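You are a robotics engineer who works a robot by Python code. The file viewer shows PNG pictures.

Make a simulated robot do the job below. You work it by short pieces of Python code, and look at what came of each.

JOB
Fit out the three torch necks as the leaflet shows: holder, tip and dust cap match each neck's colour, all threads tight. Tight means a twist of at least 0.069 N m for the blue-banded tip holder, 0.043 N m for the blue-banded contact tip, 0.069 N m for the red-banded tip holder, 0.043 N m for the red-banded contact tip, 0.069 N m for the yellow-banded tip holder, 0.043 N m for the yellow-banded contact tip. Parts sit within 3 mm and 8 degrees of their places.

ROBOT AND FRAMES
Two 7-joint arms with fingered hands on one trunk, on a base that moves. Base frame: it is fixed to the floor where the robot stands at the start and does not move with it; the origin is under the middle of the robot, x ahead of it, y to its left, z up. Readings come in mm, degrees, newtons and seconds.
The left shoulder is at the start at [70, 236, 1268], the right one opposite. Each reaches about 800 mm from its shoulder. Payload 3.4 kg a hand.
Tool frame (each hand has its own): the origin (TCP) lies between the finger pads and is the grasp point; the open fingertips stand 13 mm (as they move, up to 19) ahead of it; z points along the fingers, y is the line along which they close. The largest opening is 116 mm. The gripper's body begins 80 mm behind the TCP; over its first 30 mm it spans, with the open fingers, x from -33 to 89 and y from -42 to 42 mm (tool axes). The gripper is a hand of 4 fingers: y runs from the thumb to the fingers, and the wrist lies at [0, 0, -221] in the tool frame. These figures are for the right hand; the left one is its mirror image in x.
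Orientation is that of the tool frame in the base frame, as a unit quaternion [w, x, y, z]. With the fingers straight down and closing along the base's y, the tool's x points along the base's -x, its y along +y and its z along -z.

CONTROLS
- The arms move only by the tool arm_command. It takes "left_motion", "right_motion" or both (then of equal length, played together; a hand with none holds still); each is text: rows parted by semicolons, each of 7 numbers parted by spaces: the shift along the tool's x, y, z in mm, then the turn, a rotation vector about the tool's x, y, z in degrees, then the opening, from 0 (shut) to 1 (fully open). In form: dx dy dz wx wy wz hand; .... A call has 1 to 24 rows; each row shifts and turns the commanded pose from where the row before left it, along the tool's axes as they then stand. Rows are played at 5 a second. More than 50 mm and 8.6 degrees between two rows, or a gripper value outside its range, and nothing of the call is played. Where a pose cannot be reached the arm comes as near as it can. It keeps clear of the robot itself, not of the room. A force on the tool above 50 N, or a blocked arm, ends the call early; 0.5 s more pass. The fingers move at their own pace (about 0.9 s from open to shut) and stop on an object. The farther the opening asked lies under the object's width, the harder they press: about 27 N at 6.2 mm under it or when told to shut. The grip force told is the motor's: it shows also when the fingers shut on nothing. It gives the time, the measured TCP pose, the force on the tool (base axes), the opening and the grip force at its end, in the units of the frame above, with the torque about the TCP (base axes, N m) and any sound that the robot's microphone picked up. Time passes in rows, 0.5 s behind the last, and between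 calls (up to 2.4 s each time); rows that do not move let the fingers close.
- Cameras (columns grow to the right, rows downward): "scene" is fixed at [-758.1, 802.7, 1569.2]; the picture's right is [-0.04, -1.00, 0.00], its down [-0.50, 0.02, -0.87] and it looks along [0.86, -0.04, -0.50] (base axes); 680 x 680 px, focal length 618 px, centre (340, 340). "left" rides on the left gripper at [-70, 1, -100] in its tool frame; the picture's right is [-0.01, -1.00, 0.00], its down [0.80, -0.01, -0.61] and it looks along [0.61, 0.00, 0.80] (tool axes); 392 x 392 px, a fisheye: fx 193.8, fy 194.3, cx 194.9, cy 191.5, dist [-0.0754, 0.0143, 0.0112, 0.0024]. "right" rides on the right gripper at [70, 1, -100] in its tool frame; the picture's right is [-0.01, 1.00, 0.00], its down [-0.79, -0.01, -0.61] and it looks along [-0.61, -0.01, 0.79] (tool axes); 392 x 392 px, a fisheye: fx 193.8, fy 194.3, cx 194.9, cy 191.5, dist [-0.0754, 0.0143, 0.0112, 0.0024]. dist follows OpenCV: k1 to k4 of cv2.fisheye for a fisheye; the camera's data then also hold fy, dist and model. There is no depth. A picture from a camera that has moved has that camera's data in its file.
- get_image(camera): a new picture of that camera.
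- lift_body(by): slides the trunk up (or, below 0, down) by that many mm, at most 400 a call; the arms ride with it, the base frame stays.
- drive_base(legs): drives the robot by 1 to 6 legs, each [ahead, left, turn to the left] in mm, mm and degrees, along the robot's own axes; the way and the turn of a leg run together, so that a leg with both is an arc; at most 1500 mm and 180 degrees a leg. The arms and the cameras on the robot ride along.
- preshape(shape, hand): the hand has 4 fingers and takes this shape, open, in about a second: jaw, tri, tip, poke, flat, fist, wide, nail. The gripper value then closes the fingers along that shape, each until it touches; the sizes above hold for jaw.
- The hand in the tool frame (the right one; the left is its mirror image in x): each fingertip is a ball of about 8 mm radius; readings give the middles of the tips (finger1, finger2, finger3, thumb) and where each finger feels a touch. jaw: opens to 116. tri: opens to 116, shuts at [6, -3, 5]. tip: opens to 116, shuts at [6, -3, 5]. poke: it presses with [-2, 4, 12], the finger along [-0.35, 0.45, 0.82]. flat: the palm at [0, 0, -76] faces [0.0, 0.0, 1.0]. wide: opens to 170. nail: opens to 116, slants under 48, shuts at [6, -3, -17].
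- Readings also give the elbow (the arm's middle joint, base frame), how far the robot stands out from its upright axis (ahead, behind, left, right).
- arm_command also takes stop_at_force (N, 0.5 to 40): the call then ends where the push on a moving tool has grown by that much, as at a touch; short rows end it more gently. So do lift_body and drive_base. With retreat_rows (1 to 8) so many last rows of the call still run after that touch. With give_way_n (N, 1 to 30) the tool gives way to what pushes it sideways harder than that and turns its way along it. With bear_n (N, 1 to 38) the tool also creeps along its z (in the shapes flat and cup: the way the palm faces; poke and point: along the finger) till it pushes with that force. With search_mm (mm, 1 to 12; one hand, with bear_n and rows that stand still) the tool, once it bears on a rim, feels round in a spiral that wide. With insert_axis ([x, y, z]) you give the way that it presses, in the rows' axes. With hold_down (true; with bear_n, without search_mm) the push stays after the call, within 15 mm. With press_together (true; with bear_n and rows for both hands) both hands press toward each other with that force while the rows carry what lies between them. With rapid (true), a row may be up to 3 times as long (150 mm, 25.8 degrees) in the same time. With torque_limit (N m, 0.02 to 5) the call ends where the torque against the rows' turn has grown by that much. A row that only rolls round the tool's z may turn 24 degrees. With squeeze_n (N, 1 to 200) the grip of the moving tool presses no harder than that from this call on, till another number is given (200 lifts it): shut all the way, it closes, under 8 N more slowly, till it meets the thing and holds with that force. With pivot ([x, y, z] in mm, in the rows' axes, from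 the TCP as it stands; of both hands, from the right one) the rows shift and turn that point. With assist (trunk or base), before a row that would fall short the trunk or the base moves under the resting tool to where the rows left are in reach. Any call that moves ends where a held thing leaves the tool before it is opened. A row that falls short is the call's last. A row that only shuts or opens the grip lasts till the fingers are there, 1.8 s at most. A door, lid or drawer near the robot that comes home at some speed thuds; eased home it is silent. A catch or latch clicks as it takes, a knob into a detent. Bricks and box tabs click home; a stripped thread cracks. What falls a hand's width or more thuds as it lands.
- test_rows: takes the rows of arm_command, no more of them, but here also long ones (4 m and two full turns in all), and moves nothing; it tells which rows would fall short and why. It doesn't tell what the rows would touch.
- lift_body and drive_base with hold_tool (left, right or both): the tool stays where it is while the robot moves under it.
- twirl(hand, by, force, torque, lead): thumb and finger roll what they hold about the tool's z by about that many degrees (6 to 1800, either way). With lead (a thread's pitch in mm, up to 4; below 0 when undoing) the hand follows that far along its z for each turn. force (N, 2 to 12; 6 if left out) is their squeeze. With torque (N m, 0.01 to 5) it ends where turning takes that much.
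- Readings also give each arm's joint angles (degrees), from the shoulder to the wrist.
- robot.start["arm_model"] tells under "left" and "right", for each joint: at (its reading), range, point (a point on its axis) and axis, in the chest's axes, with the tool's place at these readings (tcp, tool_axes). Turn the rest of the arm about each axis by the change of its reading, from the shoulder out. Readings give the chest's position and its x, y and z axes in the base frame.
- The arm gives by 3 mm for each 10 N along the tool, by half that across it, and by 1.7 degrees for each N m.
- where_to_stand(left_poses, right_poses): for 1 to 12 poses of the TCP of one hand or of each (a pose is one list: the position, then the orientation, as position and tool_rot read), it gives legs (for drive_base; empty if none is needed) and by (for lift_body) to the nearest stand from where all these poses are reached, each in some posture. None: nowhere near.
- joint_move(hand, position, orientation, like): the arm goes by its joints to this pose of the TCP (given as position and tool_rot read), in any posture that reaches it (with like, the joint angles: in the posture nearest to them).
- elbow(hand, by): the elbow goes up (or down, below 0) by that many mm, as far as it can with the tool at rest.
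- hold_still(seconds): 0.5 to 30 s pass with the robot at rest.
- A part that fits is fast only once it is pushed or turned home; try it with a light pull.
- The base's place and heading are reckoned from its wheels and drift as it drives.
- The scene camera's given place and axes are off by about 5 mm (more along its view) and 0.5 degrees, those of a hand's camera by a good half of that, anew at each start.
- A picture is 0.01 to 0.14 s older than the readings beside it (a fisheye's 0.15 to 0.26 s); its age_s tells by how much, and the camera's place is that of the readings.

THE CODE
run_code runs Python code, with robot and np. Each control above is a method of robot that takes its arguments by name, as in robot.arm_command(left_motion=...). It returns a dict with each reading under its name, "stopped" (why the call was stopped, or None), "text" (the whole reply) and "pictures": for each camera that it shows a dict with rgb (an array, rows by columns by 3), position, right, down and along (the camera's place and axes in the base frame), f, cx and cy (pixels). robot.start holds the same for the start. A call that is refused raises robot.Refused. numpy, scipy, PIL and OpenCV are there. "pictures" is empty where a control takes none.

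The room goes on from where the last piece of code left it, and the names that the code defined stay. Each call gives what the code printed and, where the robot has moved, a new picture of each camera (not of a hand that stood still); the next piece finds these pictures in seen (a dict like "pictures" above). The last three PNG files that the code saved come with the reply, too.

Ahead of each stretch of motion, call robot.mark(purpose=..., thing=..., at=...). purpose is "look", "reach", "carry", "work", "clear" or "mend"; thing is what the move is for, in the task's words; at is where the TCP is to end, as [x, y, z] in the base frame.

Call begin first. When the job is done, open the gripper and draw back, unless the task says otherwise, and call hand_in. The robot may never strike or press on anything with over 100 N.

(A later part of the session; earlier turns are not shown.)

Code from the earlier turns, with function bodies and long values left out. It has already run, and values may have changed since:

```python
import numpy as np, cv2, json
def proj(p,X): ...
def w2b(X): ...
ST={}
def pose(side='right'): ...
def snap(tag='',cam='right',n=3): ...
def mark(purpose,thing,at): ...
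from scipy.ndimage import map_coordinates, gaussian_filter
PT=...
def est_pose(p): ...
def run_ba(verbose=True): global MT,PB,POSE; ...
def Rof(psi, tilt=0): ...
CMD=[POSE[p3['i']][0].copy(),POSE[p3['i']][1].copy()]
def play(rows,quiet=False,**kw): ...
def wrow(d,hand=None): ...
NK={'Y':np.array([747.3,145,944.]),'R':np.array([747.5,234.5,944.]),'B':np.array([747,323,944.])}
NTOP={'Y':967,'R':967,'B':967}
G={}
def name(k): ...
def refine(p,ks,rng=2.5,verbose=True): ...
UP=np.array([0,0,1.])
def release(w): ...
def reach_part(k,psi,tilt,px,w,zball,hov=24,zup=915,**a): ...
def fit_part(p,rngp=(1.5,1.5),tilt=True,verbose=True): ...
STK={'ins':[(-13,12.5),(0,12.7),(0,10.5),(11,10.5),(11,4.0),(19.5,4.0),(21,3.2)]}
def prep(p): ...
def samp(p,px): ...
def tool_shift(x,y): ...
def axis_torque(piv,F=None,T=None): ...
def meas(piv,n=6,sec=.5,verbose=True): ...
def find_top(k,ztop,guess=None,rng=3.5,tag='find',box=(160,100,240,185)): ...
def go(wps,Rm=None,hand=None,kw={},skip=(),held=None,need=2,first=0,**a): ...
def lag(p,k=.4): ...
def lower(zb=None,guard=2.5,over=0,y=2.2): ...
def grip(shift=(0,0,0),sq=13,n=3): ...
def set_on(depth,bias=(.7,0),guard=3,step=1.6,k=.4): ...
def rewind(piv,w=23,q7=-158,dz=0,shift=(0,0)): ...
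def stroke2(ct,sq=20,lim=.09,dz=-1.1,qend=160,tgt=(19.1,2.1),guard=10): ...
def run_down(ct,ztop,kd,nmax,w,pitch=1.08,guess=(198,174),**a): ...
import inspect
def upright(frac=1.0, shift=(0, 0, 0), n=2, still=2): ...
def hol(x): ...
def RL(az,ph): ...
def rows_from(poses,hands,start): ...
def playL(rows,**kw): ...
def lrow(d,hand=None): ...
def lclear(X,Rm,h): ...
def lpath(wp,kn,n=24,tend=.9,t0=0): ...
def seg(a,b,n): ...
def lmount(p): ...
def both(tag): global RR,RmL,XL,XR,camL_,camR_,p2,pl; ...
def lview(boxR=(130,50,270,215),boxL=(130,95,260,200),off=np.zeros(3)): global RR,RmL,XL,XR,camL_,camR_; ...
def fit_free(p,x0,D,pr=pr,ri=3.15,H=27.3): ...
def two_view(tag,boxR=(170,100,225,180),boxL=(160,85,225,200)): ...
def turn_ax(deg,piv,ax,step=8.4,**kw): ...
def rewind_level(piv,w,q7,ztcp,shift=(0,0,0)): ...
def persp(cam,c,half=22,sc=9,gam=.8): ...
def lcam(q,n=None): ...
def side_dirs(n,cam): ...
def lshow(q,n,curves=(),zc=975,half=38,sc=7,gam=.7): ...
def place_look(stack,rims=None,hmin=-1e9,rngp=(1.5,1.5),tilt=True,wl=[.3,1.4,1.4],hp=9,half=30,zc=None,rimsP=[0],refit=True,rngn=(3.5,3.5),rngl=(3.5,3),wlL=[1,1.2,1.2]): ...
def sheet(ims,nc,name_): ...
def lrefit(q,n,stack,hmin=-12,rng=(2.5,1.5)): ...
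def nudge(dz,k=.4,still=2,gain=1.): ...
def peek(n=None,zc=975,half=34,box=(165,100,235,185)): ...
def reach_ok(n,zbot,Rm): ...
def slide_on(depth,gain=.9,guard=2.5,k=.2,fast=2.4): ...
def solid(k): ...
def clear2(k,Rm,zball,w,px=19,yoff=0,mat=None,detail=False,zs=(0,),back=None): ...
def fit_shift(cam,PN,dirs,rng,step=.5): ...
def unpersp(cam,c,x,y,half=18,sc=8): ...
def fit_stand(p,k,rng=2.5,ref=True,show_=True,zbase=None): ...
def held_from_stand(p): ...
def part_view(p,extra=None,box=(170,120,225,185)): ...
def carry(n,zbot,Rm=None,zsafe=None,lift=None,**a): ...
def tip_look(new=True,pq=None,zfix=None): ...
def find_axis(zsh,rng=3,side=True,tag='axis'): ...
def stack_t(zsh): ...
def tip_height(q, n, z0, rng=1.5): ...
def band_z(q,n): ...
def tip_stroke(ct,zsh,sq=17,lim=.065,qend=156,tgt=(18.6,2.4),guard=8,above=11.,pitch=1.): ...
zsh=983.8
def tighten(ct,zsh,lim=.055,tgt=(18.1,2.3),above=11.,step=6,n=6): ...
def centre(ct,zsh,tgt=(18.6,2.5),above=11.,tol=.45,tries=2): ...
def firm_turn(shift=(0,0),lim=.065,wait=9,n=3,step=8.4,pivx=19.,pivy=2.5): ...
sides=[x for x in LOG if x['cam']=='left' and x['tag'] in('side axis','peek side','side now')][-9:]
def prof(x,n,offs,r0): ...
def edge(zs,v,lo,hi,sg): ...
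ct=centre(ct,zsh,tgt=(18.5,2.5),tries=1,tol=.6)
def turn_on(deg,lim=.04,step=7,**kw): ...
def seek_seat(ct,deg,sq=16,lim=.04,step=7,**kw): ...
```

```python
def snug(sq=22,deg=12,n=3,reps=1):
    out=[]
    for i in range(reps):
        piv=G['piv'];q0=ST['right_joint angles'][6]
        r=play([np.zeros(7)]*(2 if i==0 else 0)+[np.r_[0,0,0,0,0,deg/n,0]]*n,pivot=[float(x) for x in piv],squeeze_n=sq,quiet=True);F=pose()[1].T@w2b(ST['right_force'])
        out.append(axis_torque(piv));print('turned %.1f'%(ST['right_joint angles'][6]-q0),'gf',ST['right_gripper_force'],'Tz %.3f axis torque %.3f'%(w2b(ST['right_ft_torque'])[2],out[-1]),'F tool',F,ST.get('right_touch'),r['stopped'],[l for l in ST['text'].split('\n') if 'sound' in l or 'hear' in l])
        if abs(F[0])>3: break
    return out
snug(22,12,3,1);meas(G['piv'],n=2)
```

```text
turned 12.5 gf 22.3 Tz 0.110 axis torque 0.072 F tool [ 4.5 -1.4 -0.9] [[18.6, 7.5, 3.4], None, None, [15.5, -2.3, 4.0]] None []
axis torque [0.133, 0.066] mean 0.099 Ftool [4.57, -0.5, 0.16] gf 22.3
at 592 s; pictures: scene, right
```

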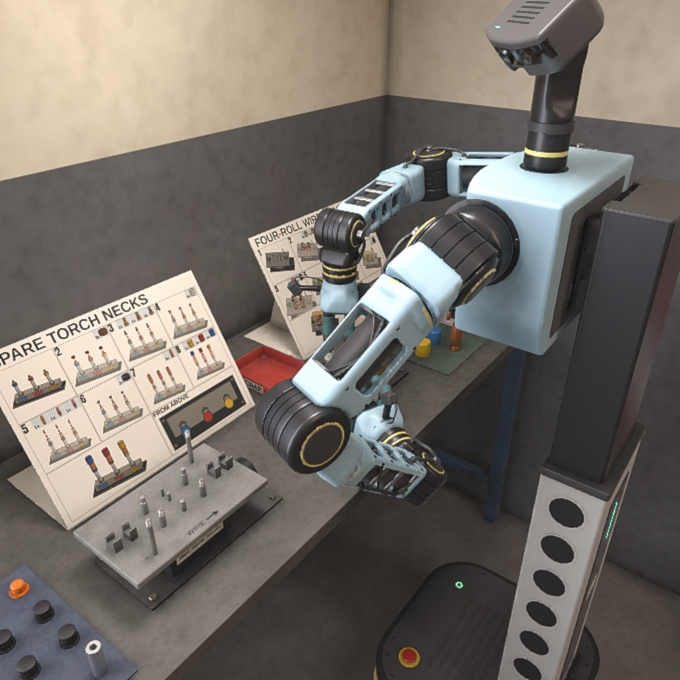

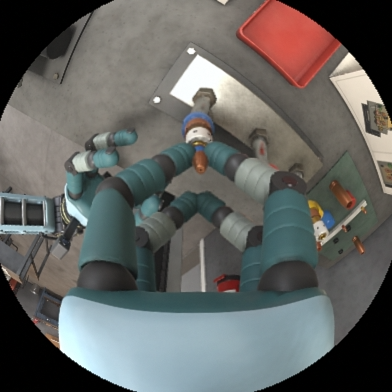

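```python
print(robot.start['arm_model']['right'] if False else [j.get('range') for j in robot.start['arm_model']['right'].get('joints',[])] if isinstance(robot.start['arm_model']['right'],dict) else '')
NTOP['B']=1008.5;PT['tR'][2]=PT['tY'][2]=857.2
release(19)
p=reach_part('tR',382,0,19,18,845,hov=27,zup=935,first=3)
refine(p,['blk1'],rng=2.5);b=fit_stand(p,'tR',ref=False)
```

```text
[]
rows 17 clear 29.0 ('B', 3)
t 598.7 tcp [ 736.8 -179.3  876.3] psi 22.0 lean -0.3 off cmd [-0.4  1.3 -0.7] [0.05, -0.25, 0.0] F [-0.7 -0.4  0.2] T [0.008, 0.006, 0.03] w 20.0 gf 0.1 stop None
  tips [[18.9, 18.2, 5.4], [-18.6, 16.2, 3.3], [-18.9, -17.0, 4.0], [18.0, -16.3, 4.2]] q [67.9, 86.3, -100.5, 116.2, -107.2, 61.6, -78.0] elbow [ 501. -308. 1249.]
  > right_mean force: [-0.23, 0.0, -0.23]
tR seen [ 754.9 -172.   857.2] vs map [0.1 1.5] radii [2.8] score 4.5 pinch [ 753.5 -172.1  872.1]
blk1 [ 761.8 -222.7  834.3] [-0.6  1.   0. ] [10.31, 6.4] 3.6
resid {'blk1': [0.11, -0.02]} pose shift [ 0.5 -0.6  0.2] mount [ 70.    0.6 -97.8]
tR at [ 754.7 -172.1  833. ] vs map [-0.1  1.4] 5.3 | from pinch: x 1.16 y 0.50 pinch z 872.8
at 599 s; pictures: scene, right, a.png
```

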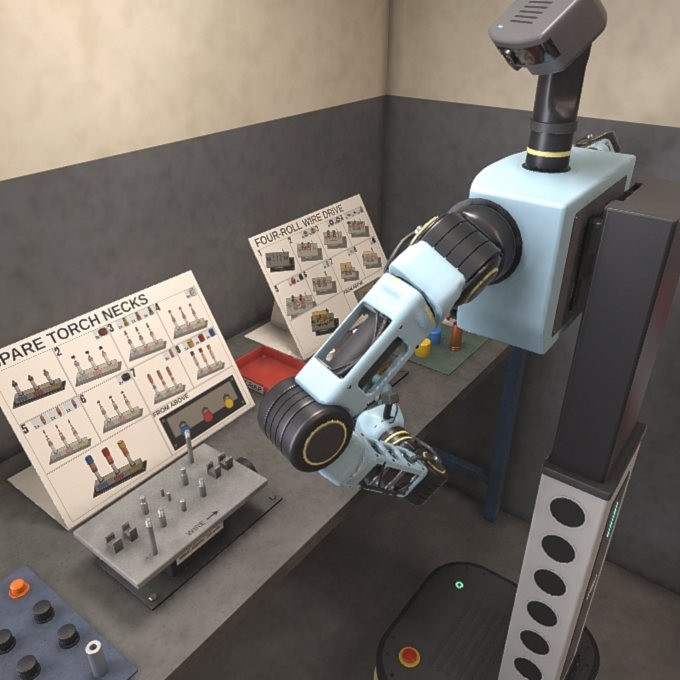

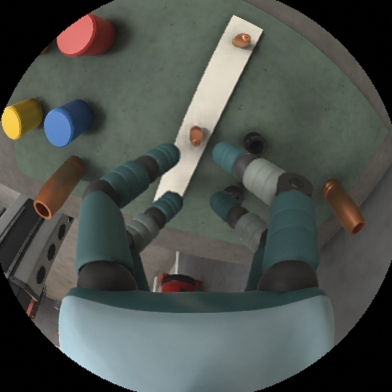

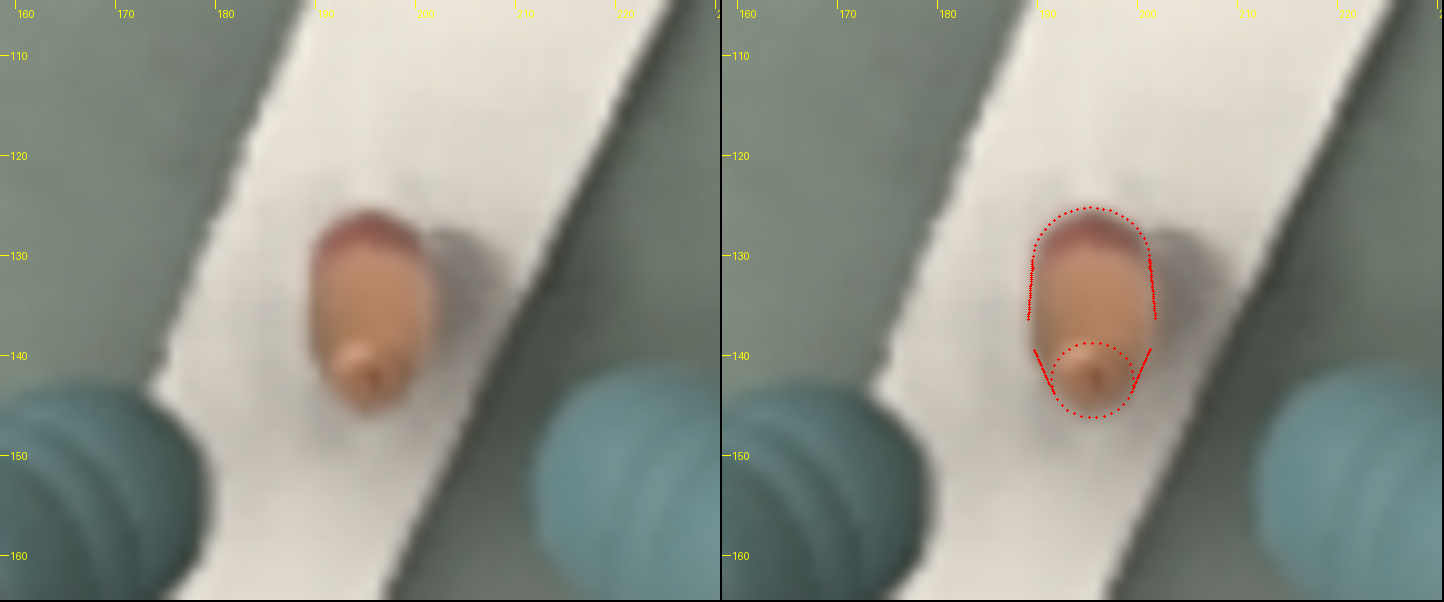

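```python
def lower_to(zb,x=-.3,y=2.3,guard=2.5,k=.4):
    p=G['p'];X,Rm=est_pose(p);pin=X+Rm@[G['px'],0,5]
    d=tool_shift(G['off'][0]-x,G['off'][1]-y)*[1,1,0]+[0,0,zb-pin[2]];e=X-CMD[0];CMD[0]=CMD[0]+e*(1-k);d=d+e*k;print('move',d,'lag',e)
    n=max(3,int(np.ceil(-d[2]/5)));w=np.ones(n);w[-2:]=[.7,.5];w/=w.sum();lat=np.zeros(n);lat[:2]=[.6,.4]
    play([wrow([d[0]*a,d[1]*a,d[2]*b]) for a,b in zip(lat,w)]+[wrow([0,0,0])]*2,stop_at_force=guard)
POSE.pop(p['i'],None) if False else None
lower_to(844.7);p=snap('at tR',n=4);fit_stand(p,'tR');
```

```text
move [  0.1   2.8 -27.4] lag [-1.3  1.4  0.1]
t 600.6 tcp [ 738.7 -177.8  850. ] psi 22.0 lean -0.3 off cmd [ 2.2 -0.9  0.4] [0.05, -0.25, 0.0] F [-0.4  0.7  0. ] T [-0.004, 0.036, -0.02] w 20.0 gf 0.0 stop None
  tips [[18.9, 18.2, 5.4], [-18.6, 16.2, 3.3], [-18.9, -17.0, 4.0], [18.0, -16.3, 4.2]] q [65.1, 82.7, -101.9, 112.5, -109.1, 57.7, -76.8] elbow [ 513. -299. 1239.]
  > right_mean force: [-0.06, 0.52, 0.14]
tR at [ 755.8 -173.1  833. ] vs map [1.  0.4] 5.0 | from pinch: x -1.02 y 2.63 pinch z 845.3
at 601 s; pictures: scene, right, a.png
```

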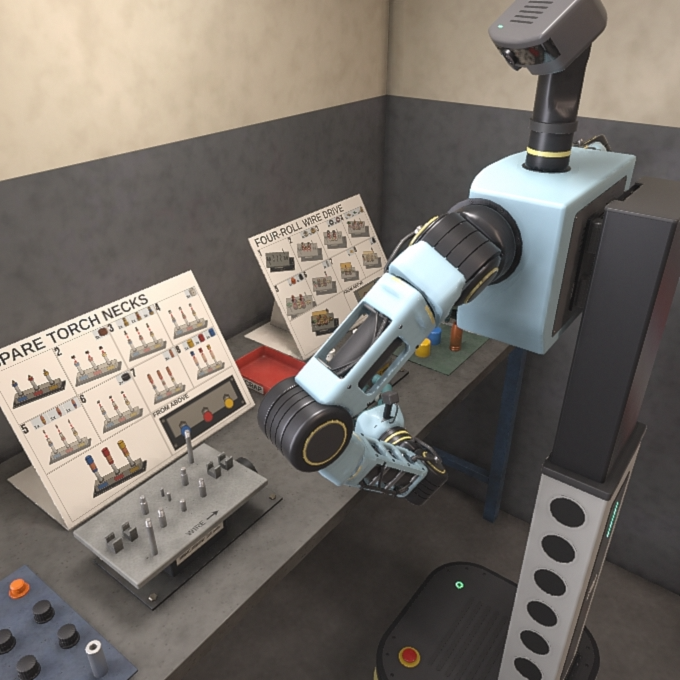

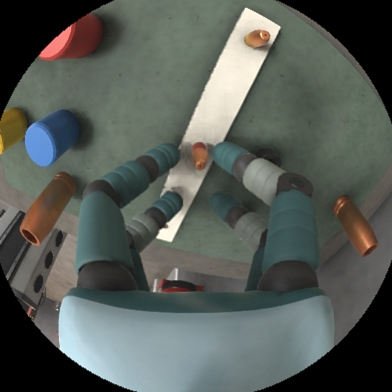

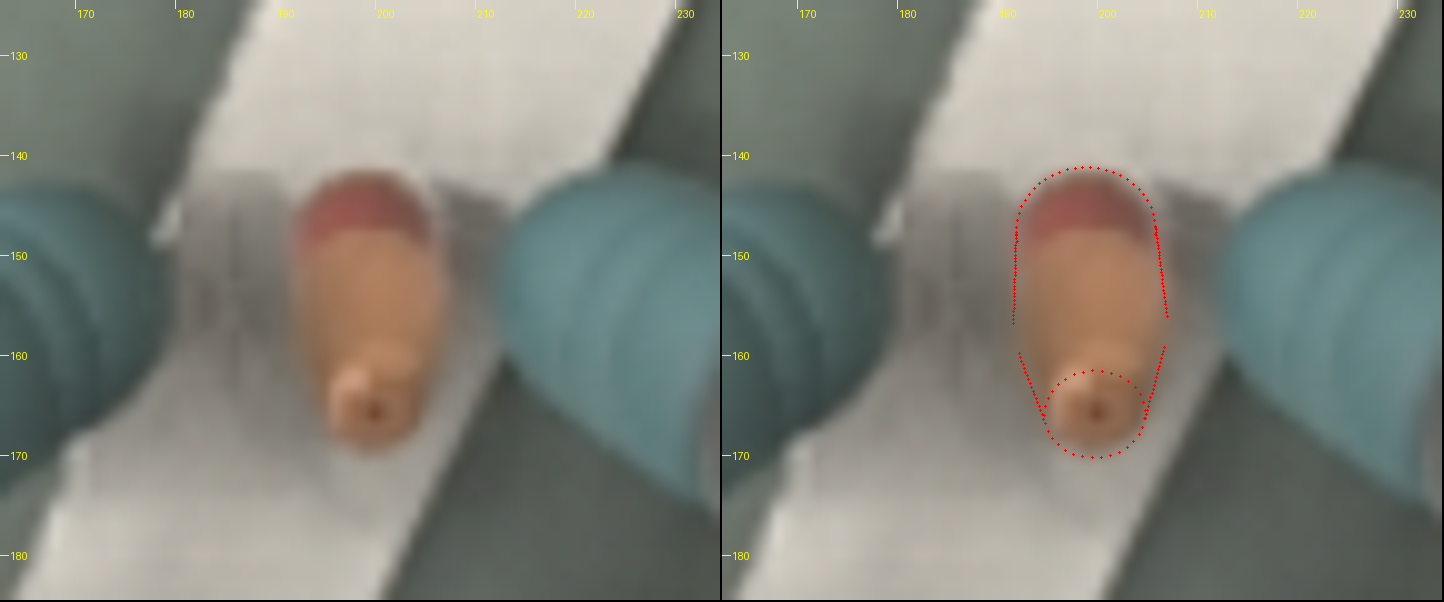

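```python
held_from_stand(p);G['bot'][0]+=.6;G['top'][0]+=.6
play([wrow(tool_shift(-.7,0)),wrow([0,0,0])]+[wrow([0,0,0],0)]*3,squeeze_n=9);p=snap('grip tR',n=4);fit_part(p,(1,1))
ims=part_view(p);sheet(ims,2,'b.png');t=ST.get('right_touch')
if t and t[0] is not None and t[3] is not None and abs(G['top'][0]-18.7)<1.1:
    carry('R',996.5,Rm=Rof(512),lift=925,zsafe=1016,turn=(.08,.94))
    tip_look()
```

```text
t 602.7 tcp [ 736.6 -179.2  848.2] psi 21.9 lean -0.3 off cmd [ 0.7 -2.  -1.4] [0.05, -0.25, -0.07] F [-0.2 -0.2  0.7] T [0.013, -0.015, 0.04] w 5.5 gf 9.5 stop None
  tips [[18.6, 10.4, 3.9], [-18.7, 5.6, 3.2], [-19.5, -6.3, 3.5], [17.5, -10.4, 3.2]] q [65.0, 82.8, -101.9, 112.5, -109.2, 57.6, -76.7] elbow [ 512. -303. 1239.]
  > right_mean force: [0.4, -0.24, -0.09]
  > right_touch: [[16.9, 5.2, 5.3], -, -, [17.1, -5.1, 3.3]]
in hand: top [18.56, -0.24, -7.6] bot [16.89, 2.19, 16.42] tilt in tool [-3.9  5.8] tilt in world [-1.2 -6.7] 3.8
rows 21 clear 11.1 ('R', 20)
t 608.2 tcp [ 763.2  225.1 1014.3] psi 151.8 lean 0.3 off cmd [ 1.2 -1.6  1.4] [0.03, -0.32, -0.24] F [-0.3  0.2  0. ] T [0.033, -0.025, 0.01] w 6.1 gf 4.4 stop None
  tips [[18.6, 10.4, 3.9], [-18.2, 5.9, 4.6], [-19.2, -6.4, 4.0], [17.9, -11.0, 4.1]] q [86.4, 15.1, -93.2, 105.4, -94.8, 87.0, -151.5] elbow [ 733.  -80. 1252.]
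  > right_mean force: [0.02, -0.08, -0.37]
  > right_touch: [[17.3, 4.9, 4.6], -, -, [16.2, -4.8, 3.6]]
left refit 0.03 -0.24 0.07
in hand: top [16.47, -0.6, -7.6] bot [16.85, 0.84, 16.55] tilt in tool [0.9 3.4] tilt in world [1.1 3.4] 4.4
right: stack [-0.1 -0.9] bore + [ 0.1 -0.1] err x 1.43 (corr 0.98) y 0.94 | left: err 1.22 (right says 0.65) dz 1.01 score 4.8 | stub end z 992.6 | joint [-0.2  1.4] tool 0.81 1.1
at 608 s; pictures: scene, right, b.png, a.png
```

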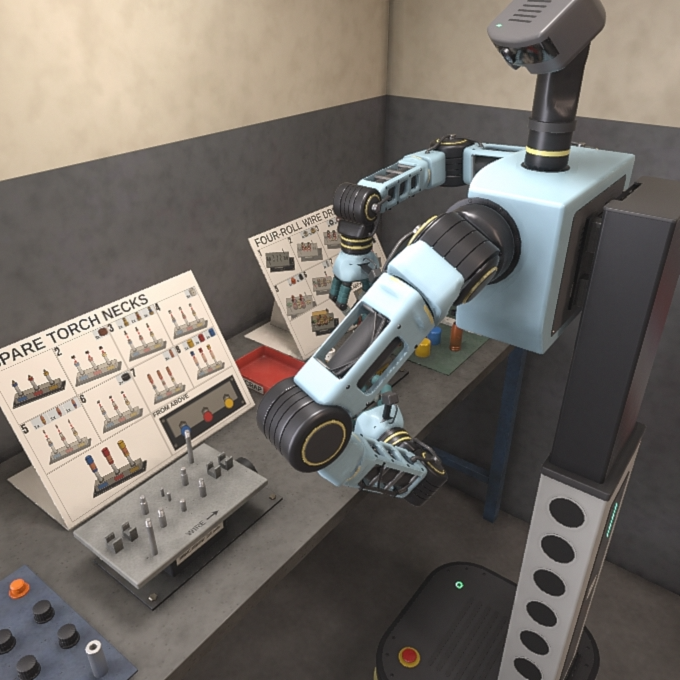

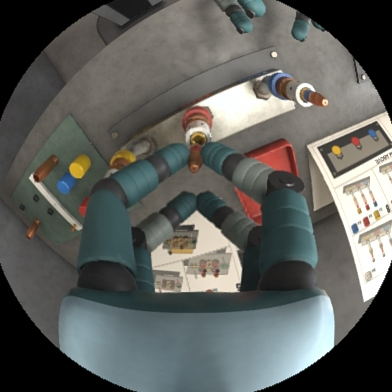

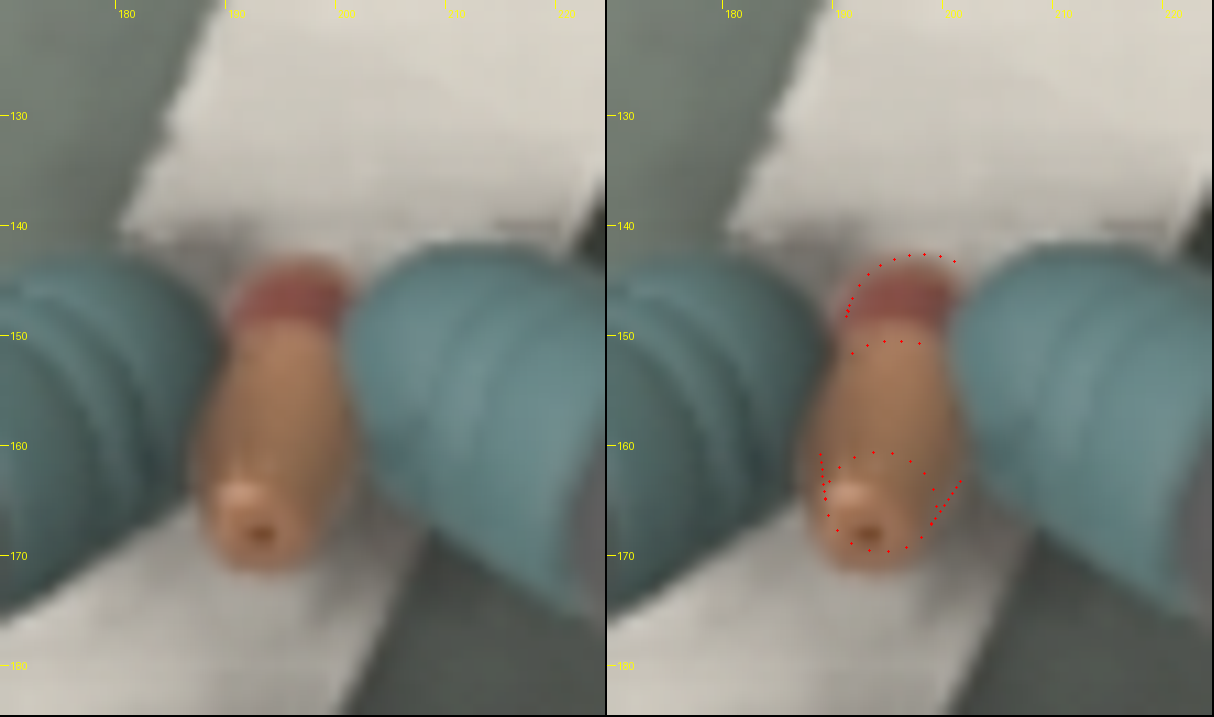

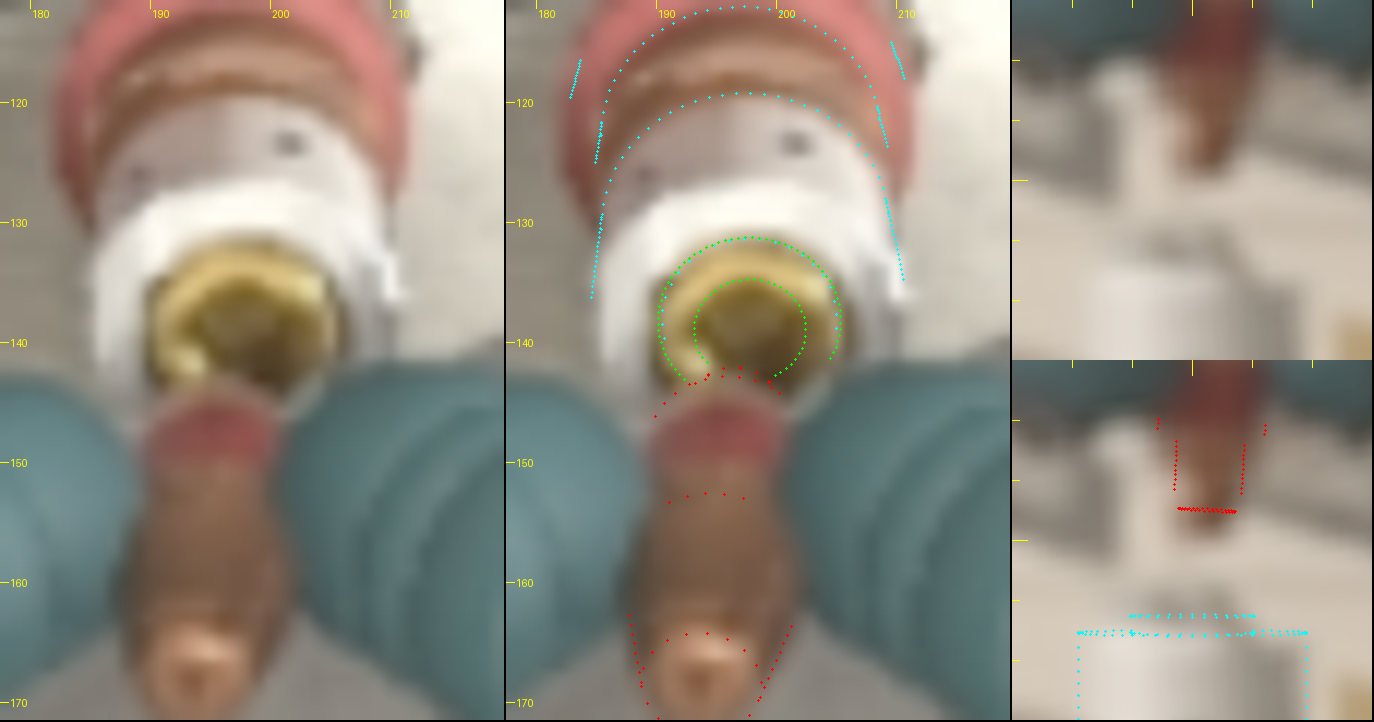

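```python
TIPFULL=[(-6.8,2.3),(-5.8,2.8),(0,2.85),(0,4.5),(14,4.5),(24.2,2.7)]
s_=inspect.getsource(tip_look).replace("def tip_look(new=True,pq=None,zfix=None):","def tip_look(refit=True,pq=None,zfix=None):").replace(";fit_part(p,(1,1))",";refit and fit_part(p,(1,1))").replace("end=b-up*6;","end=b-up*6.8;").replace("(2,2) if zfix is None else (2,0)","(1.5,1) if zfix is None else (1.5,0)").replace("rims=[0]","rims=[0]").replace("m=(P-pL[0])@up<1.5","m=(P-pL[0])@up<-1.5")
exec(s_);SRC_TL=s_
G['bot']=G['bot']+G['dn']*.5;G['top']=G['top']+G['dn']*.5;G['bot'][0]-=.2;G['top'][0]-=.2
e=tool_shift(1.6,1.05)+lag(G['p'],.4)*[1,1,0]
play([wrow(e*.6+[0,0,-1.3]),wrow(e*.4+[0,0,-1.7]),wrow([0,0,0]),wrow([0,0,0])],stop_at_force=2)
tip_look(False)
```

```text
lag [ 1.2 -1.7  1.3]
t 609.1 tcp [ 763.   226.7 1010. ] psi 151.6 lean 0.2 off cmd [ 0.6  0.  -0.7] [-0.06, -0.25, -0.35] F [ 0.6  0.5 -0.3] T [0.019, -0.023, -0.02] w 6.1 gf 4.0 stop None
  tips [[18.6, 10.4, 3.9], [-18.2, 5.9, 4.6], [-19.2, -6.4, 4.0], [17.9, -11.0, 4.1]] q [86.2, 14.9, -93.5, 105.1, -95.2, 86.7, -151.6] elbow [ 733.  -79. 1252.]
  > right_mean force: [-0.09, 0.09, -0.26]
  > right_touch: [[17.4, 4.3, 5.4], -, -, [17.3, -5.4, 4.1]]
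left refit -0.08 -0.27 0.14
right: stack [-0.6  0.7] bore + [0.2 0.1] err x 2.15 (corr 1.46) y 1.33 | left: err 1.08 (right says 0.90) dz 1.56 score 4.4 | stub end z 987.9 | joint [-0.6  1.9] tool 1.41 1.38
at 609 s; pictures: scene, right, a.png
```

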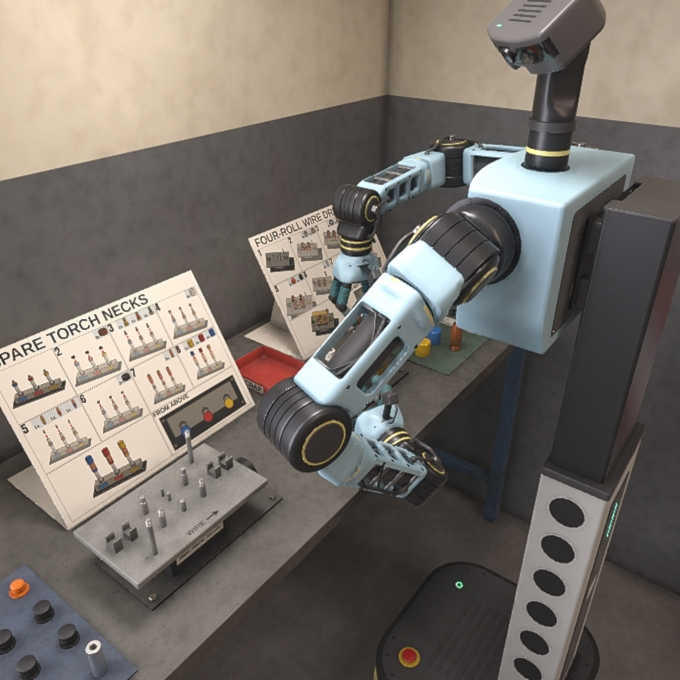

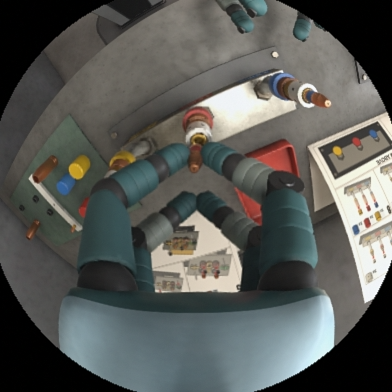

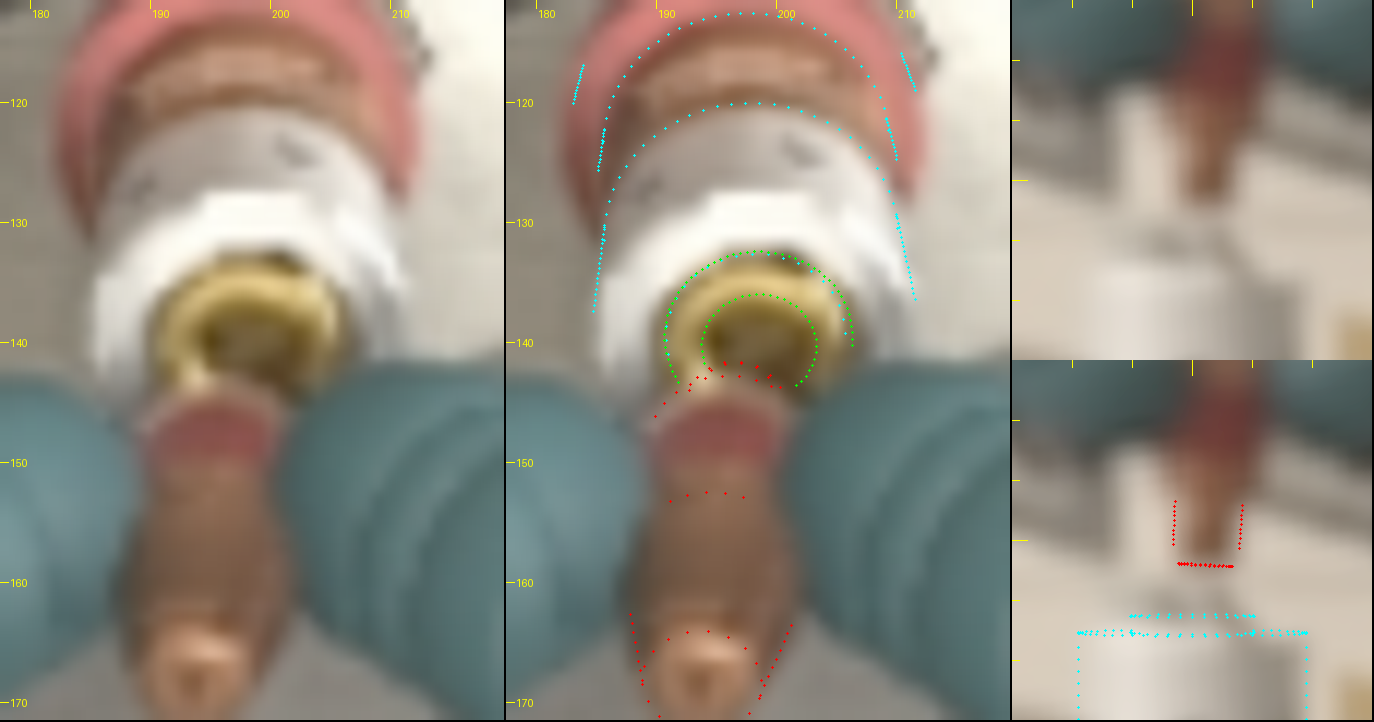

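```python
e=tool_shift(1.5,1.35)
play([wrow(e+[0,0,-.8]),wrow([0,0,-.7]),wrow([0,0,0]),wrow([0,0,0])],stop_at_force=2)
tip_look(False)
```

```text
t 610.1 tcp [ 763.2  228.4 1009.8] psi 151.6 lean 0.2 off cmd [ 1.6 -0.1  0.6] [-0.15, -0.18, -0.35] F [-0.  -0.3  0.6] T [0.008, 0.006, -0.03] w 6.1 gf 3.7 stop None
  tips [[18.6, 10.4, 3.9], [-18.2, 5.9, 4.6], [-19.2, -6.4, 4.0], [17.9, -11.0, 4.1]] q [86.0, 14.4, -93.6, 104.9, -95.3, 86.6, -151.2] elbow [ 733.  -76. 1250.]
  > right_mean force: [-0.42, -0.3, -0.36]
  > right_touch: [[16.7, 3.9, 5.0], -, -, [16.4, -4.4, 4.3]]
left refit -0.03 0.44 0.08
right: stack [0.1 0.3] bore + [ 0.3 -0.1] err x -0.62 (corr -1.30) y -0.55 | left: err 0.28 (right says -0.19) dz 1.53 score 4.9 | stub end z 987.4 | joint [ 1.1 -1.1] tool -1.44 -0.42
at 610 s; pictures: scene, right, a.png
```

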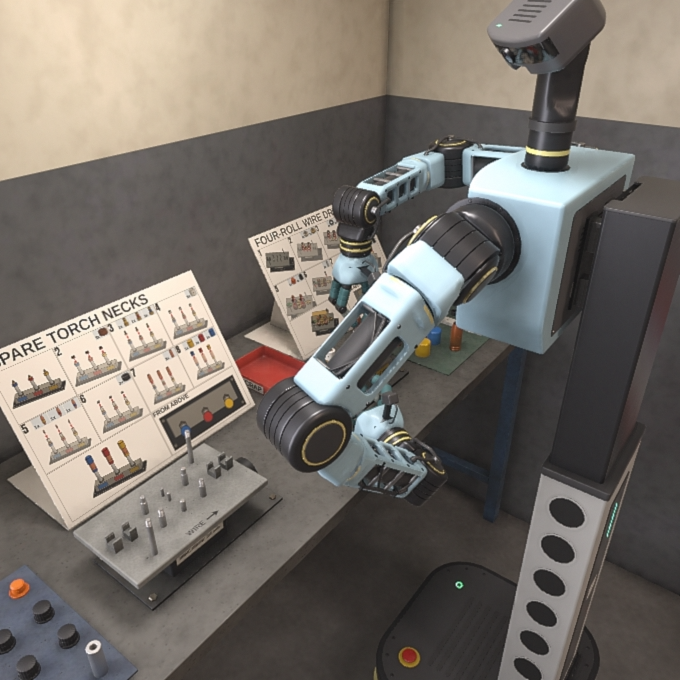

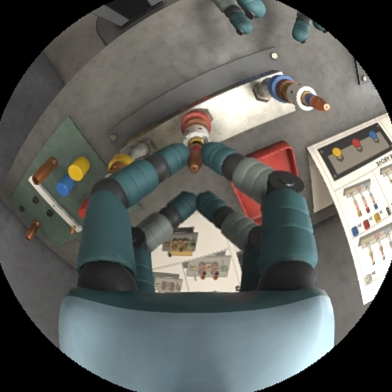

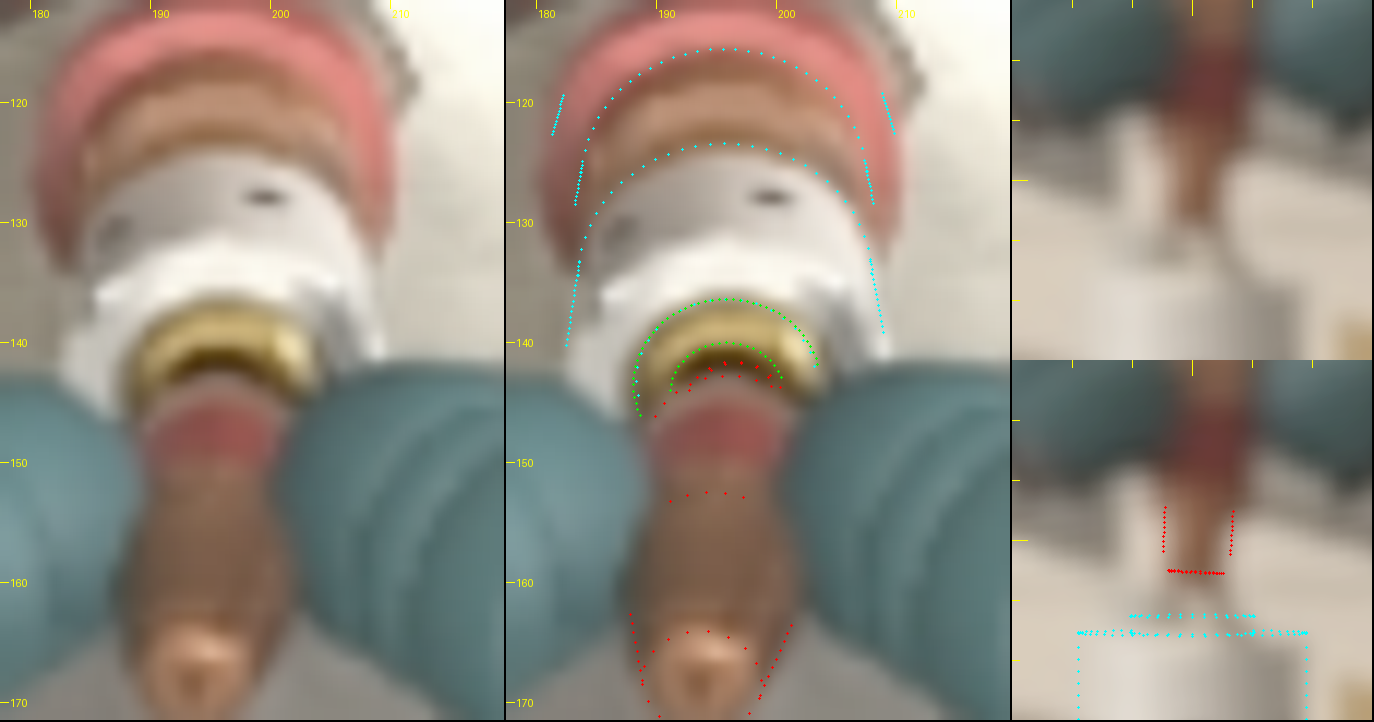

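```python
z0=pose()[0][2];r=play([wrow(tool_shift(-.5,-.35)+[0,0,-.6])]+[wrow([0,0,-.7])]*4,stop_at_force=1.4);print('sank',z0-pose()[0][2])
p,q=peek(zc=990,half=20,box=(172,110,226,178))
```

```text
(cmd was [ 761.9  228.  1005.8] )
t 612.1 tcp [ 763.1  226.2 1005.9] psi 151.6 lean 0.2 off cmd [0. 0. 0.] [-0.06, -0.25, -0.35] F [-0.1  2.4  0. ] T [0.015, 0.013, -0.01] w 6.2 gf 4.1 stop stopped in row 5 (right hand): the force on the tool changed by as much as was asked; the commanded pose now lies on the row's line, as far along as the tool got
  tips [[19.5, 10.8, 4.0], [-18.2, 5.9, 4.6], [-19.2, -6.4, 4.0], [17.9, -11.0, 4.1]] q [85.8, 14.7, -93.8, 105.0, -95.6, 86.3, -151.4] elbow [ 732.  -77. 1253.]
  > right_touch: [[17.0, 5.7, 5.5], -, -, [16.8, -4.9, 3.8]]
  > stopped in row 5 (right hand): the force on the tool changed by as much as was asked; the commanded pose now lies on the row's line, as far along as the tool got
sank 3.8999999999999773
at 612 s; pictures: scene, a.png
```

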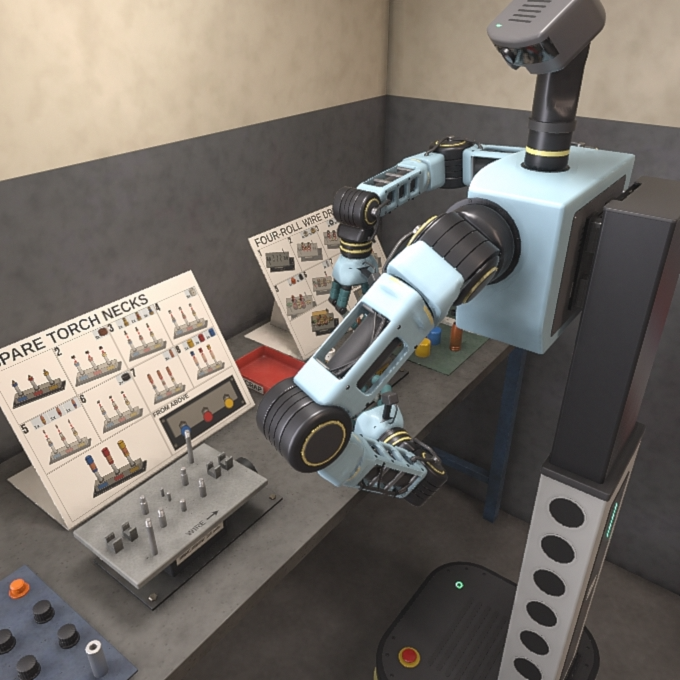

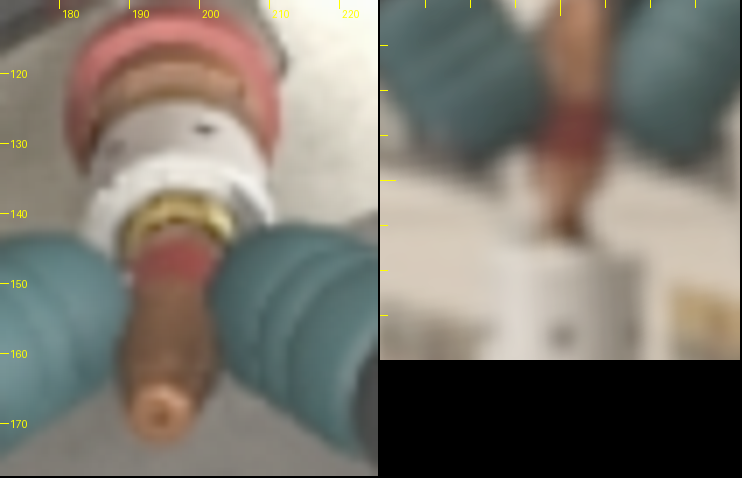

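```python
z0=pose()[0][2];r=play([wrow([0,.7,-.2]),wrow([0,0,-.5]),wrow([0,0,-.6]),wrow([0,0,-.6]),wrow([0,0,-.5])],stop_at_force=2.2);print('sank',z0-pose()[0][2])
p,q=peek(zc=990,half=20,box=(172,110,226,178))
```

```text
t 613.5 tcp [ 763.7  226.1 1004.9] psi 151.6 lean 0.2 off cmd [ 0.6 -0.8  1.4] [-0.06, -0.25, -0.35] F [-0.4  1.5  0.9] T [-0.016, 0.051, -0.04] w 6.2 gf 3.7 stop None
  tips [[19.5, 10.8, 4.0], [-18.2, 5.9, 4.6], [-19.2, -6.4, 4.0], [17.9, -11.0, 4.1]] q [85.7, 14.7, -94.0, 105.0, -95.7, 86.2, -151.4] elbow [ 733.  -79. 1250.]
  > right_touch: [[16.5, 5.4, 5.1], -, -, [17.5, -3.8, 2.9]]
sank 1.0
at 613 s; pictures: scene, a.png
```

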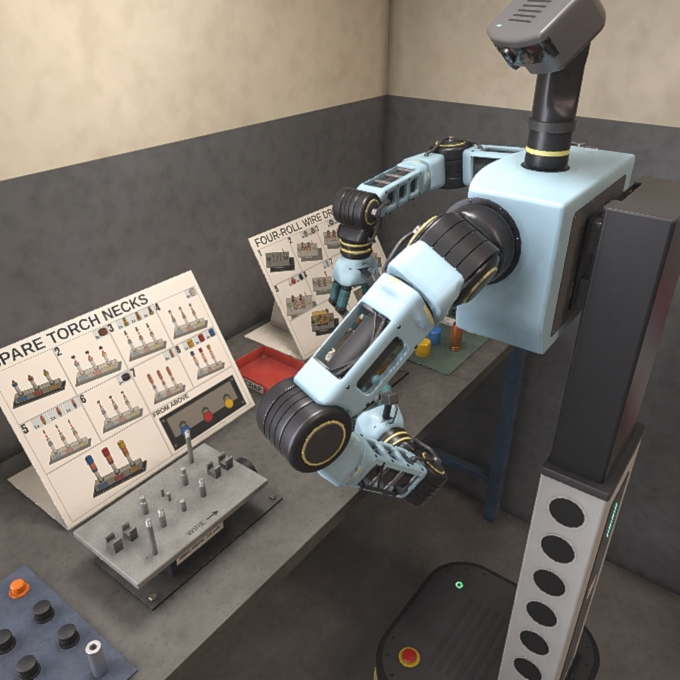

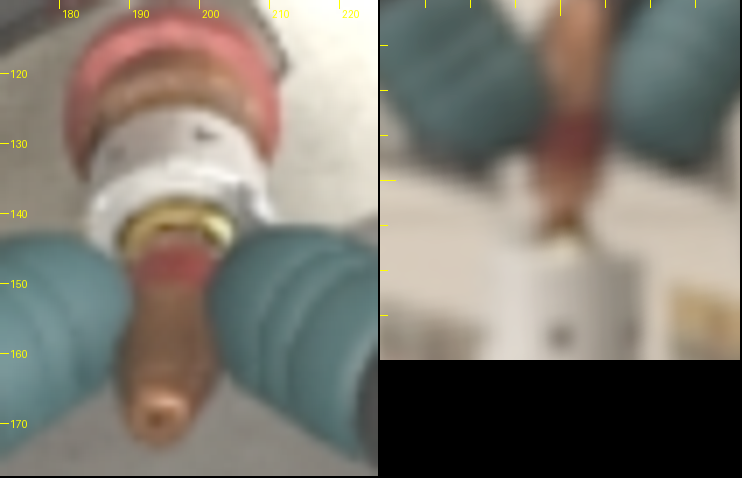

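```python
z0=pose()[0][2];r=play([wrow([0.2,.9,-.3]),wrow([0,0,-.5]),wrow([0,0,-.5]),wrow([0,0,-.4])],stop_at_force=2.2);print('sank',z0-pose()[0][2])
p,q=peek(zc=990,half=20,box=(172,110,226,178));print(band_z(q,'R') if False else '')
```

```text
(cmd was [ 763.3  227.8 1001.8] )
t 614.4 tcp [ 761.8  228.1 1005.1] psi 151.6 lean 0.2 off cmd [0. 0. 0.] [-0.15, -0.18, -0.35] F [ 0.1  1.5 -1.4] T [-0.022, -0.005, -0.03] w 6.7 gf 4.0 stop stopped in row 2 (right hand): the force on the tool changed by as much as was asked; the commanded pose now lies on the row's line, as far along as the tool got
  tips [[18.3, 10.1, 4.0], [-18.2, 5.9, 4.6], [-19.2, -6.4, 4.0], [17.9, -11.0, 4.1]] q [85.7, 14.4, -94.0, 104.7, -95.8, 86.2, -151.4] elbow [ 728.  -73. 1250.]
  > right_touch: [[17.1, 4.5, 3.6], -, -, [17.7, -4.4, 4.0]]
  > stopped in row 2 (right hand): the force on the tool changed by as much as was asked; the commanded pose now lies on the row's line, as far along as the tool got
sank -0.20000000000004547
at 614 s; pictures: scene, a.png
```

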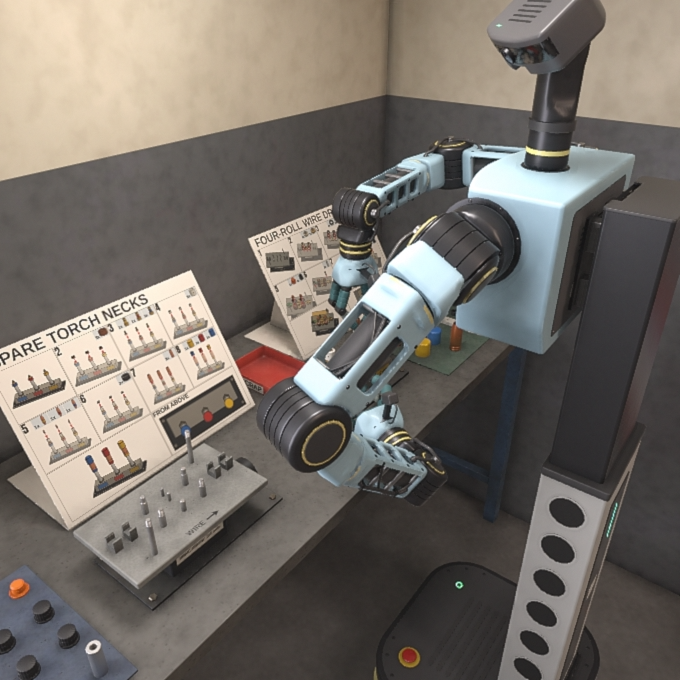

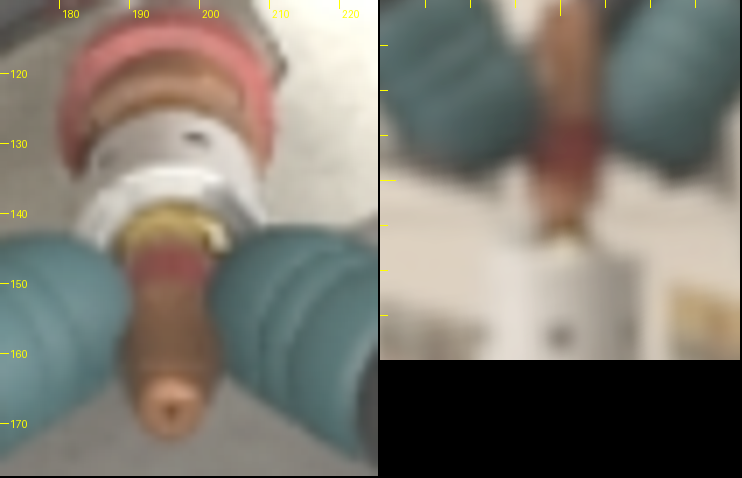

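```python
mark('work',name('tR'),CMD[0]);zsh=988.1
play([wrow([0,0,0],18/116)],quiet=True)
play([np.r_[CMD[1].T@(tool_shift(-1.6,-1.6)+[0,0,-.6]),0,0,-7,18/116],wrow([0,0,0]),wrow([0,0,0])],pivot=[16.8,.5,5.])
ct=find_axis(zsh)
```

```text
t 616.3 tcp [ 764.1  227.8 1004.8] psi 159.0 lean 0.3 off cmd [0.7 0.1 0.3] [-0.2, -0.28, 0.05] F [-0.  -0.1  0. ] T [-0.01, -0.035, -0.01] w 19.5 gf 0.0 stop None
  tips [[18.2, 15.6, 4.1], [-18.8, 16.8, 4.5], [-19.3, -17.1, 3.0], [18.0, -15.5, 4.5]] q [85.8, 14.3, -94.2, 104.2, -95.5, 86.0, -159.1] elbow [ 734.  -73. 1249.]
  > right_mean force: [0.33, 0.14, -0.21]
axis [748.5 236.5] (tip vs stack [-0.1 -0.1] ) in tool [18.18, 1.8] 4.8 5.1 pinch 12.0 above shoulder tcp z 1004.7
at 616 s; pictures: scene, right, a.png
```

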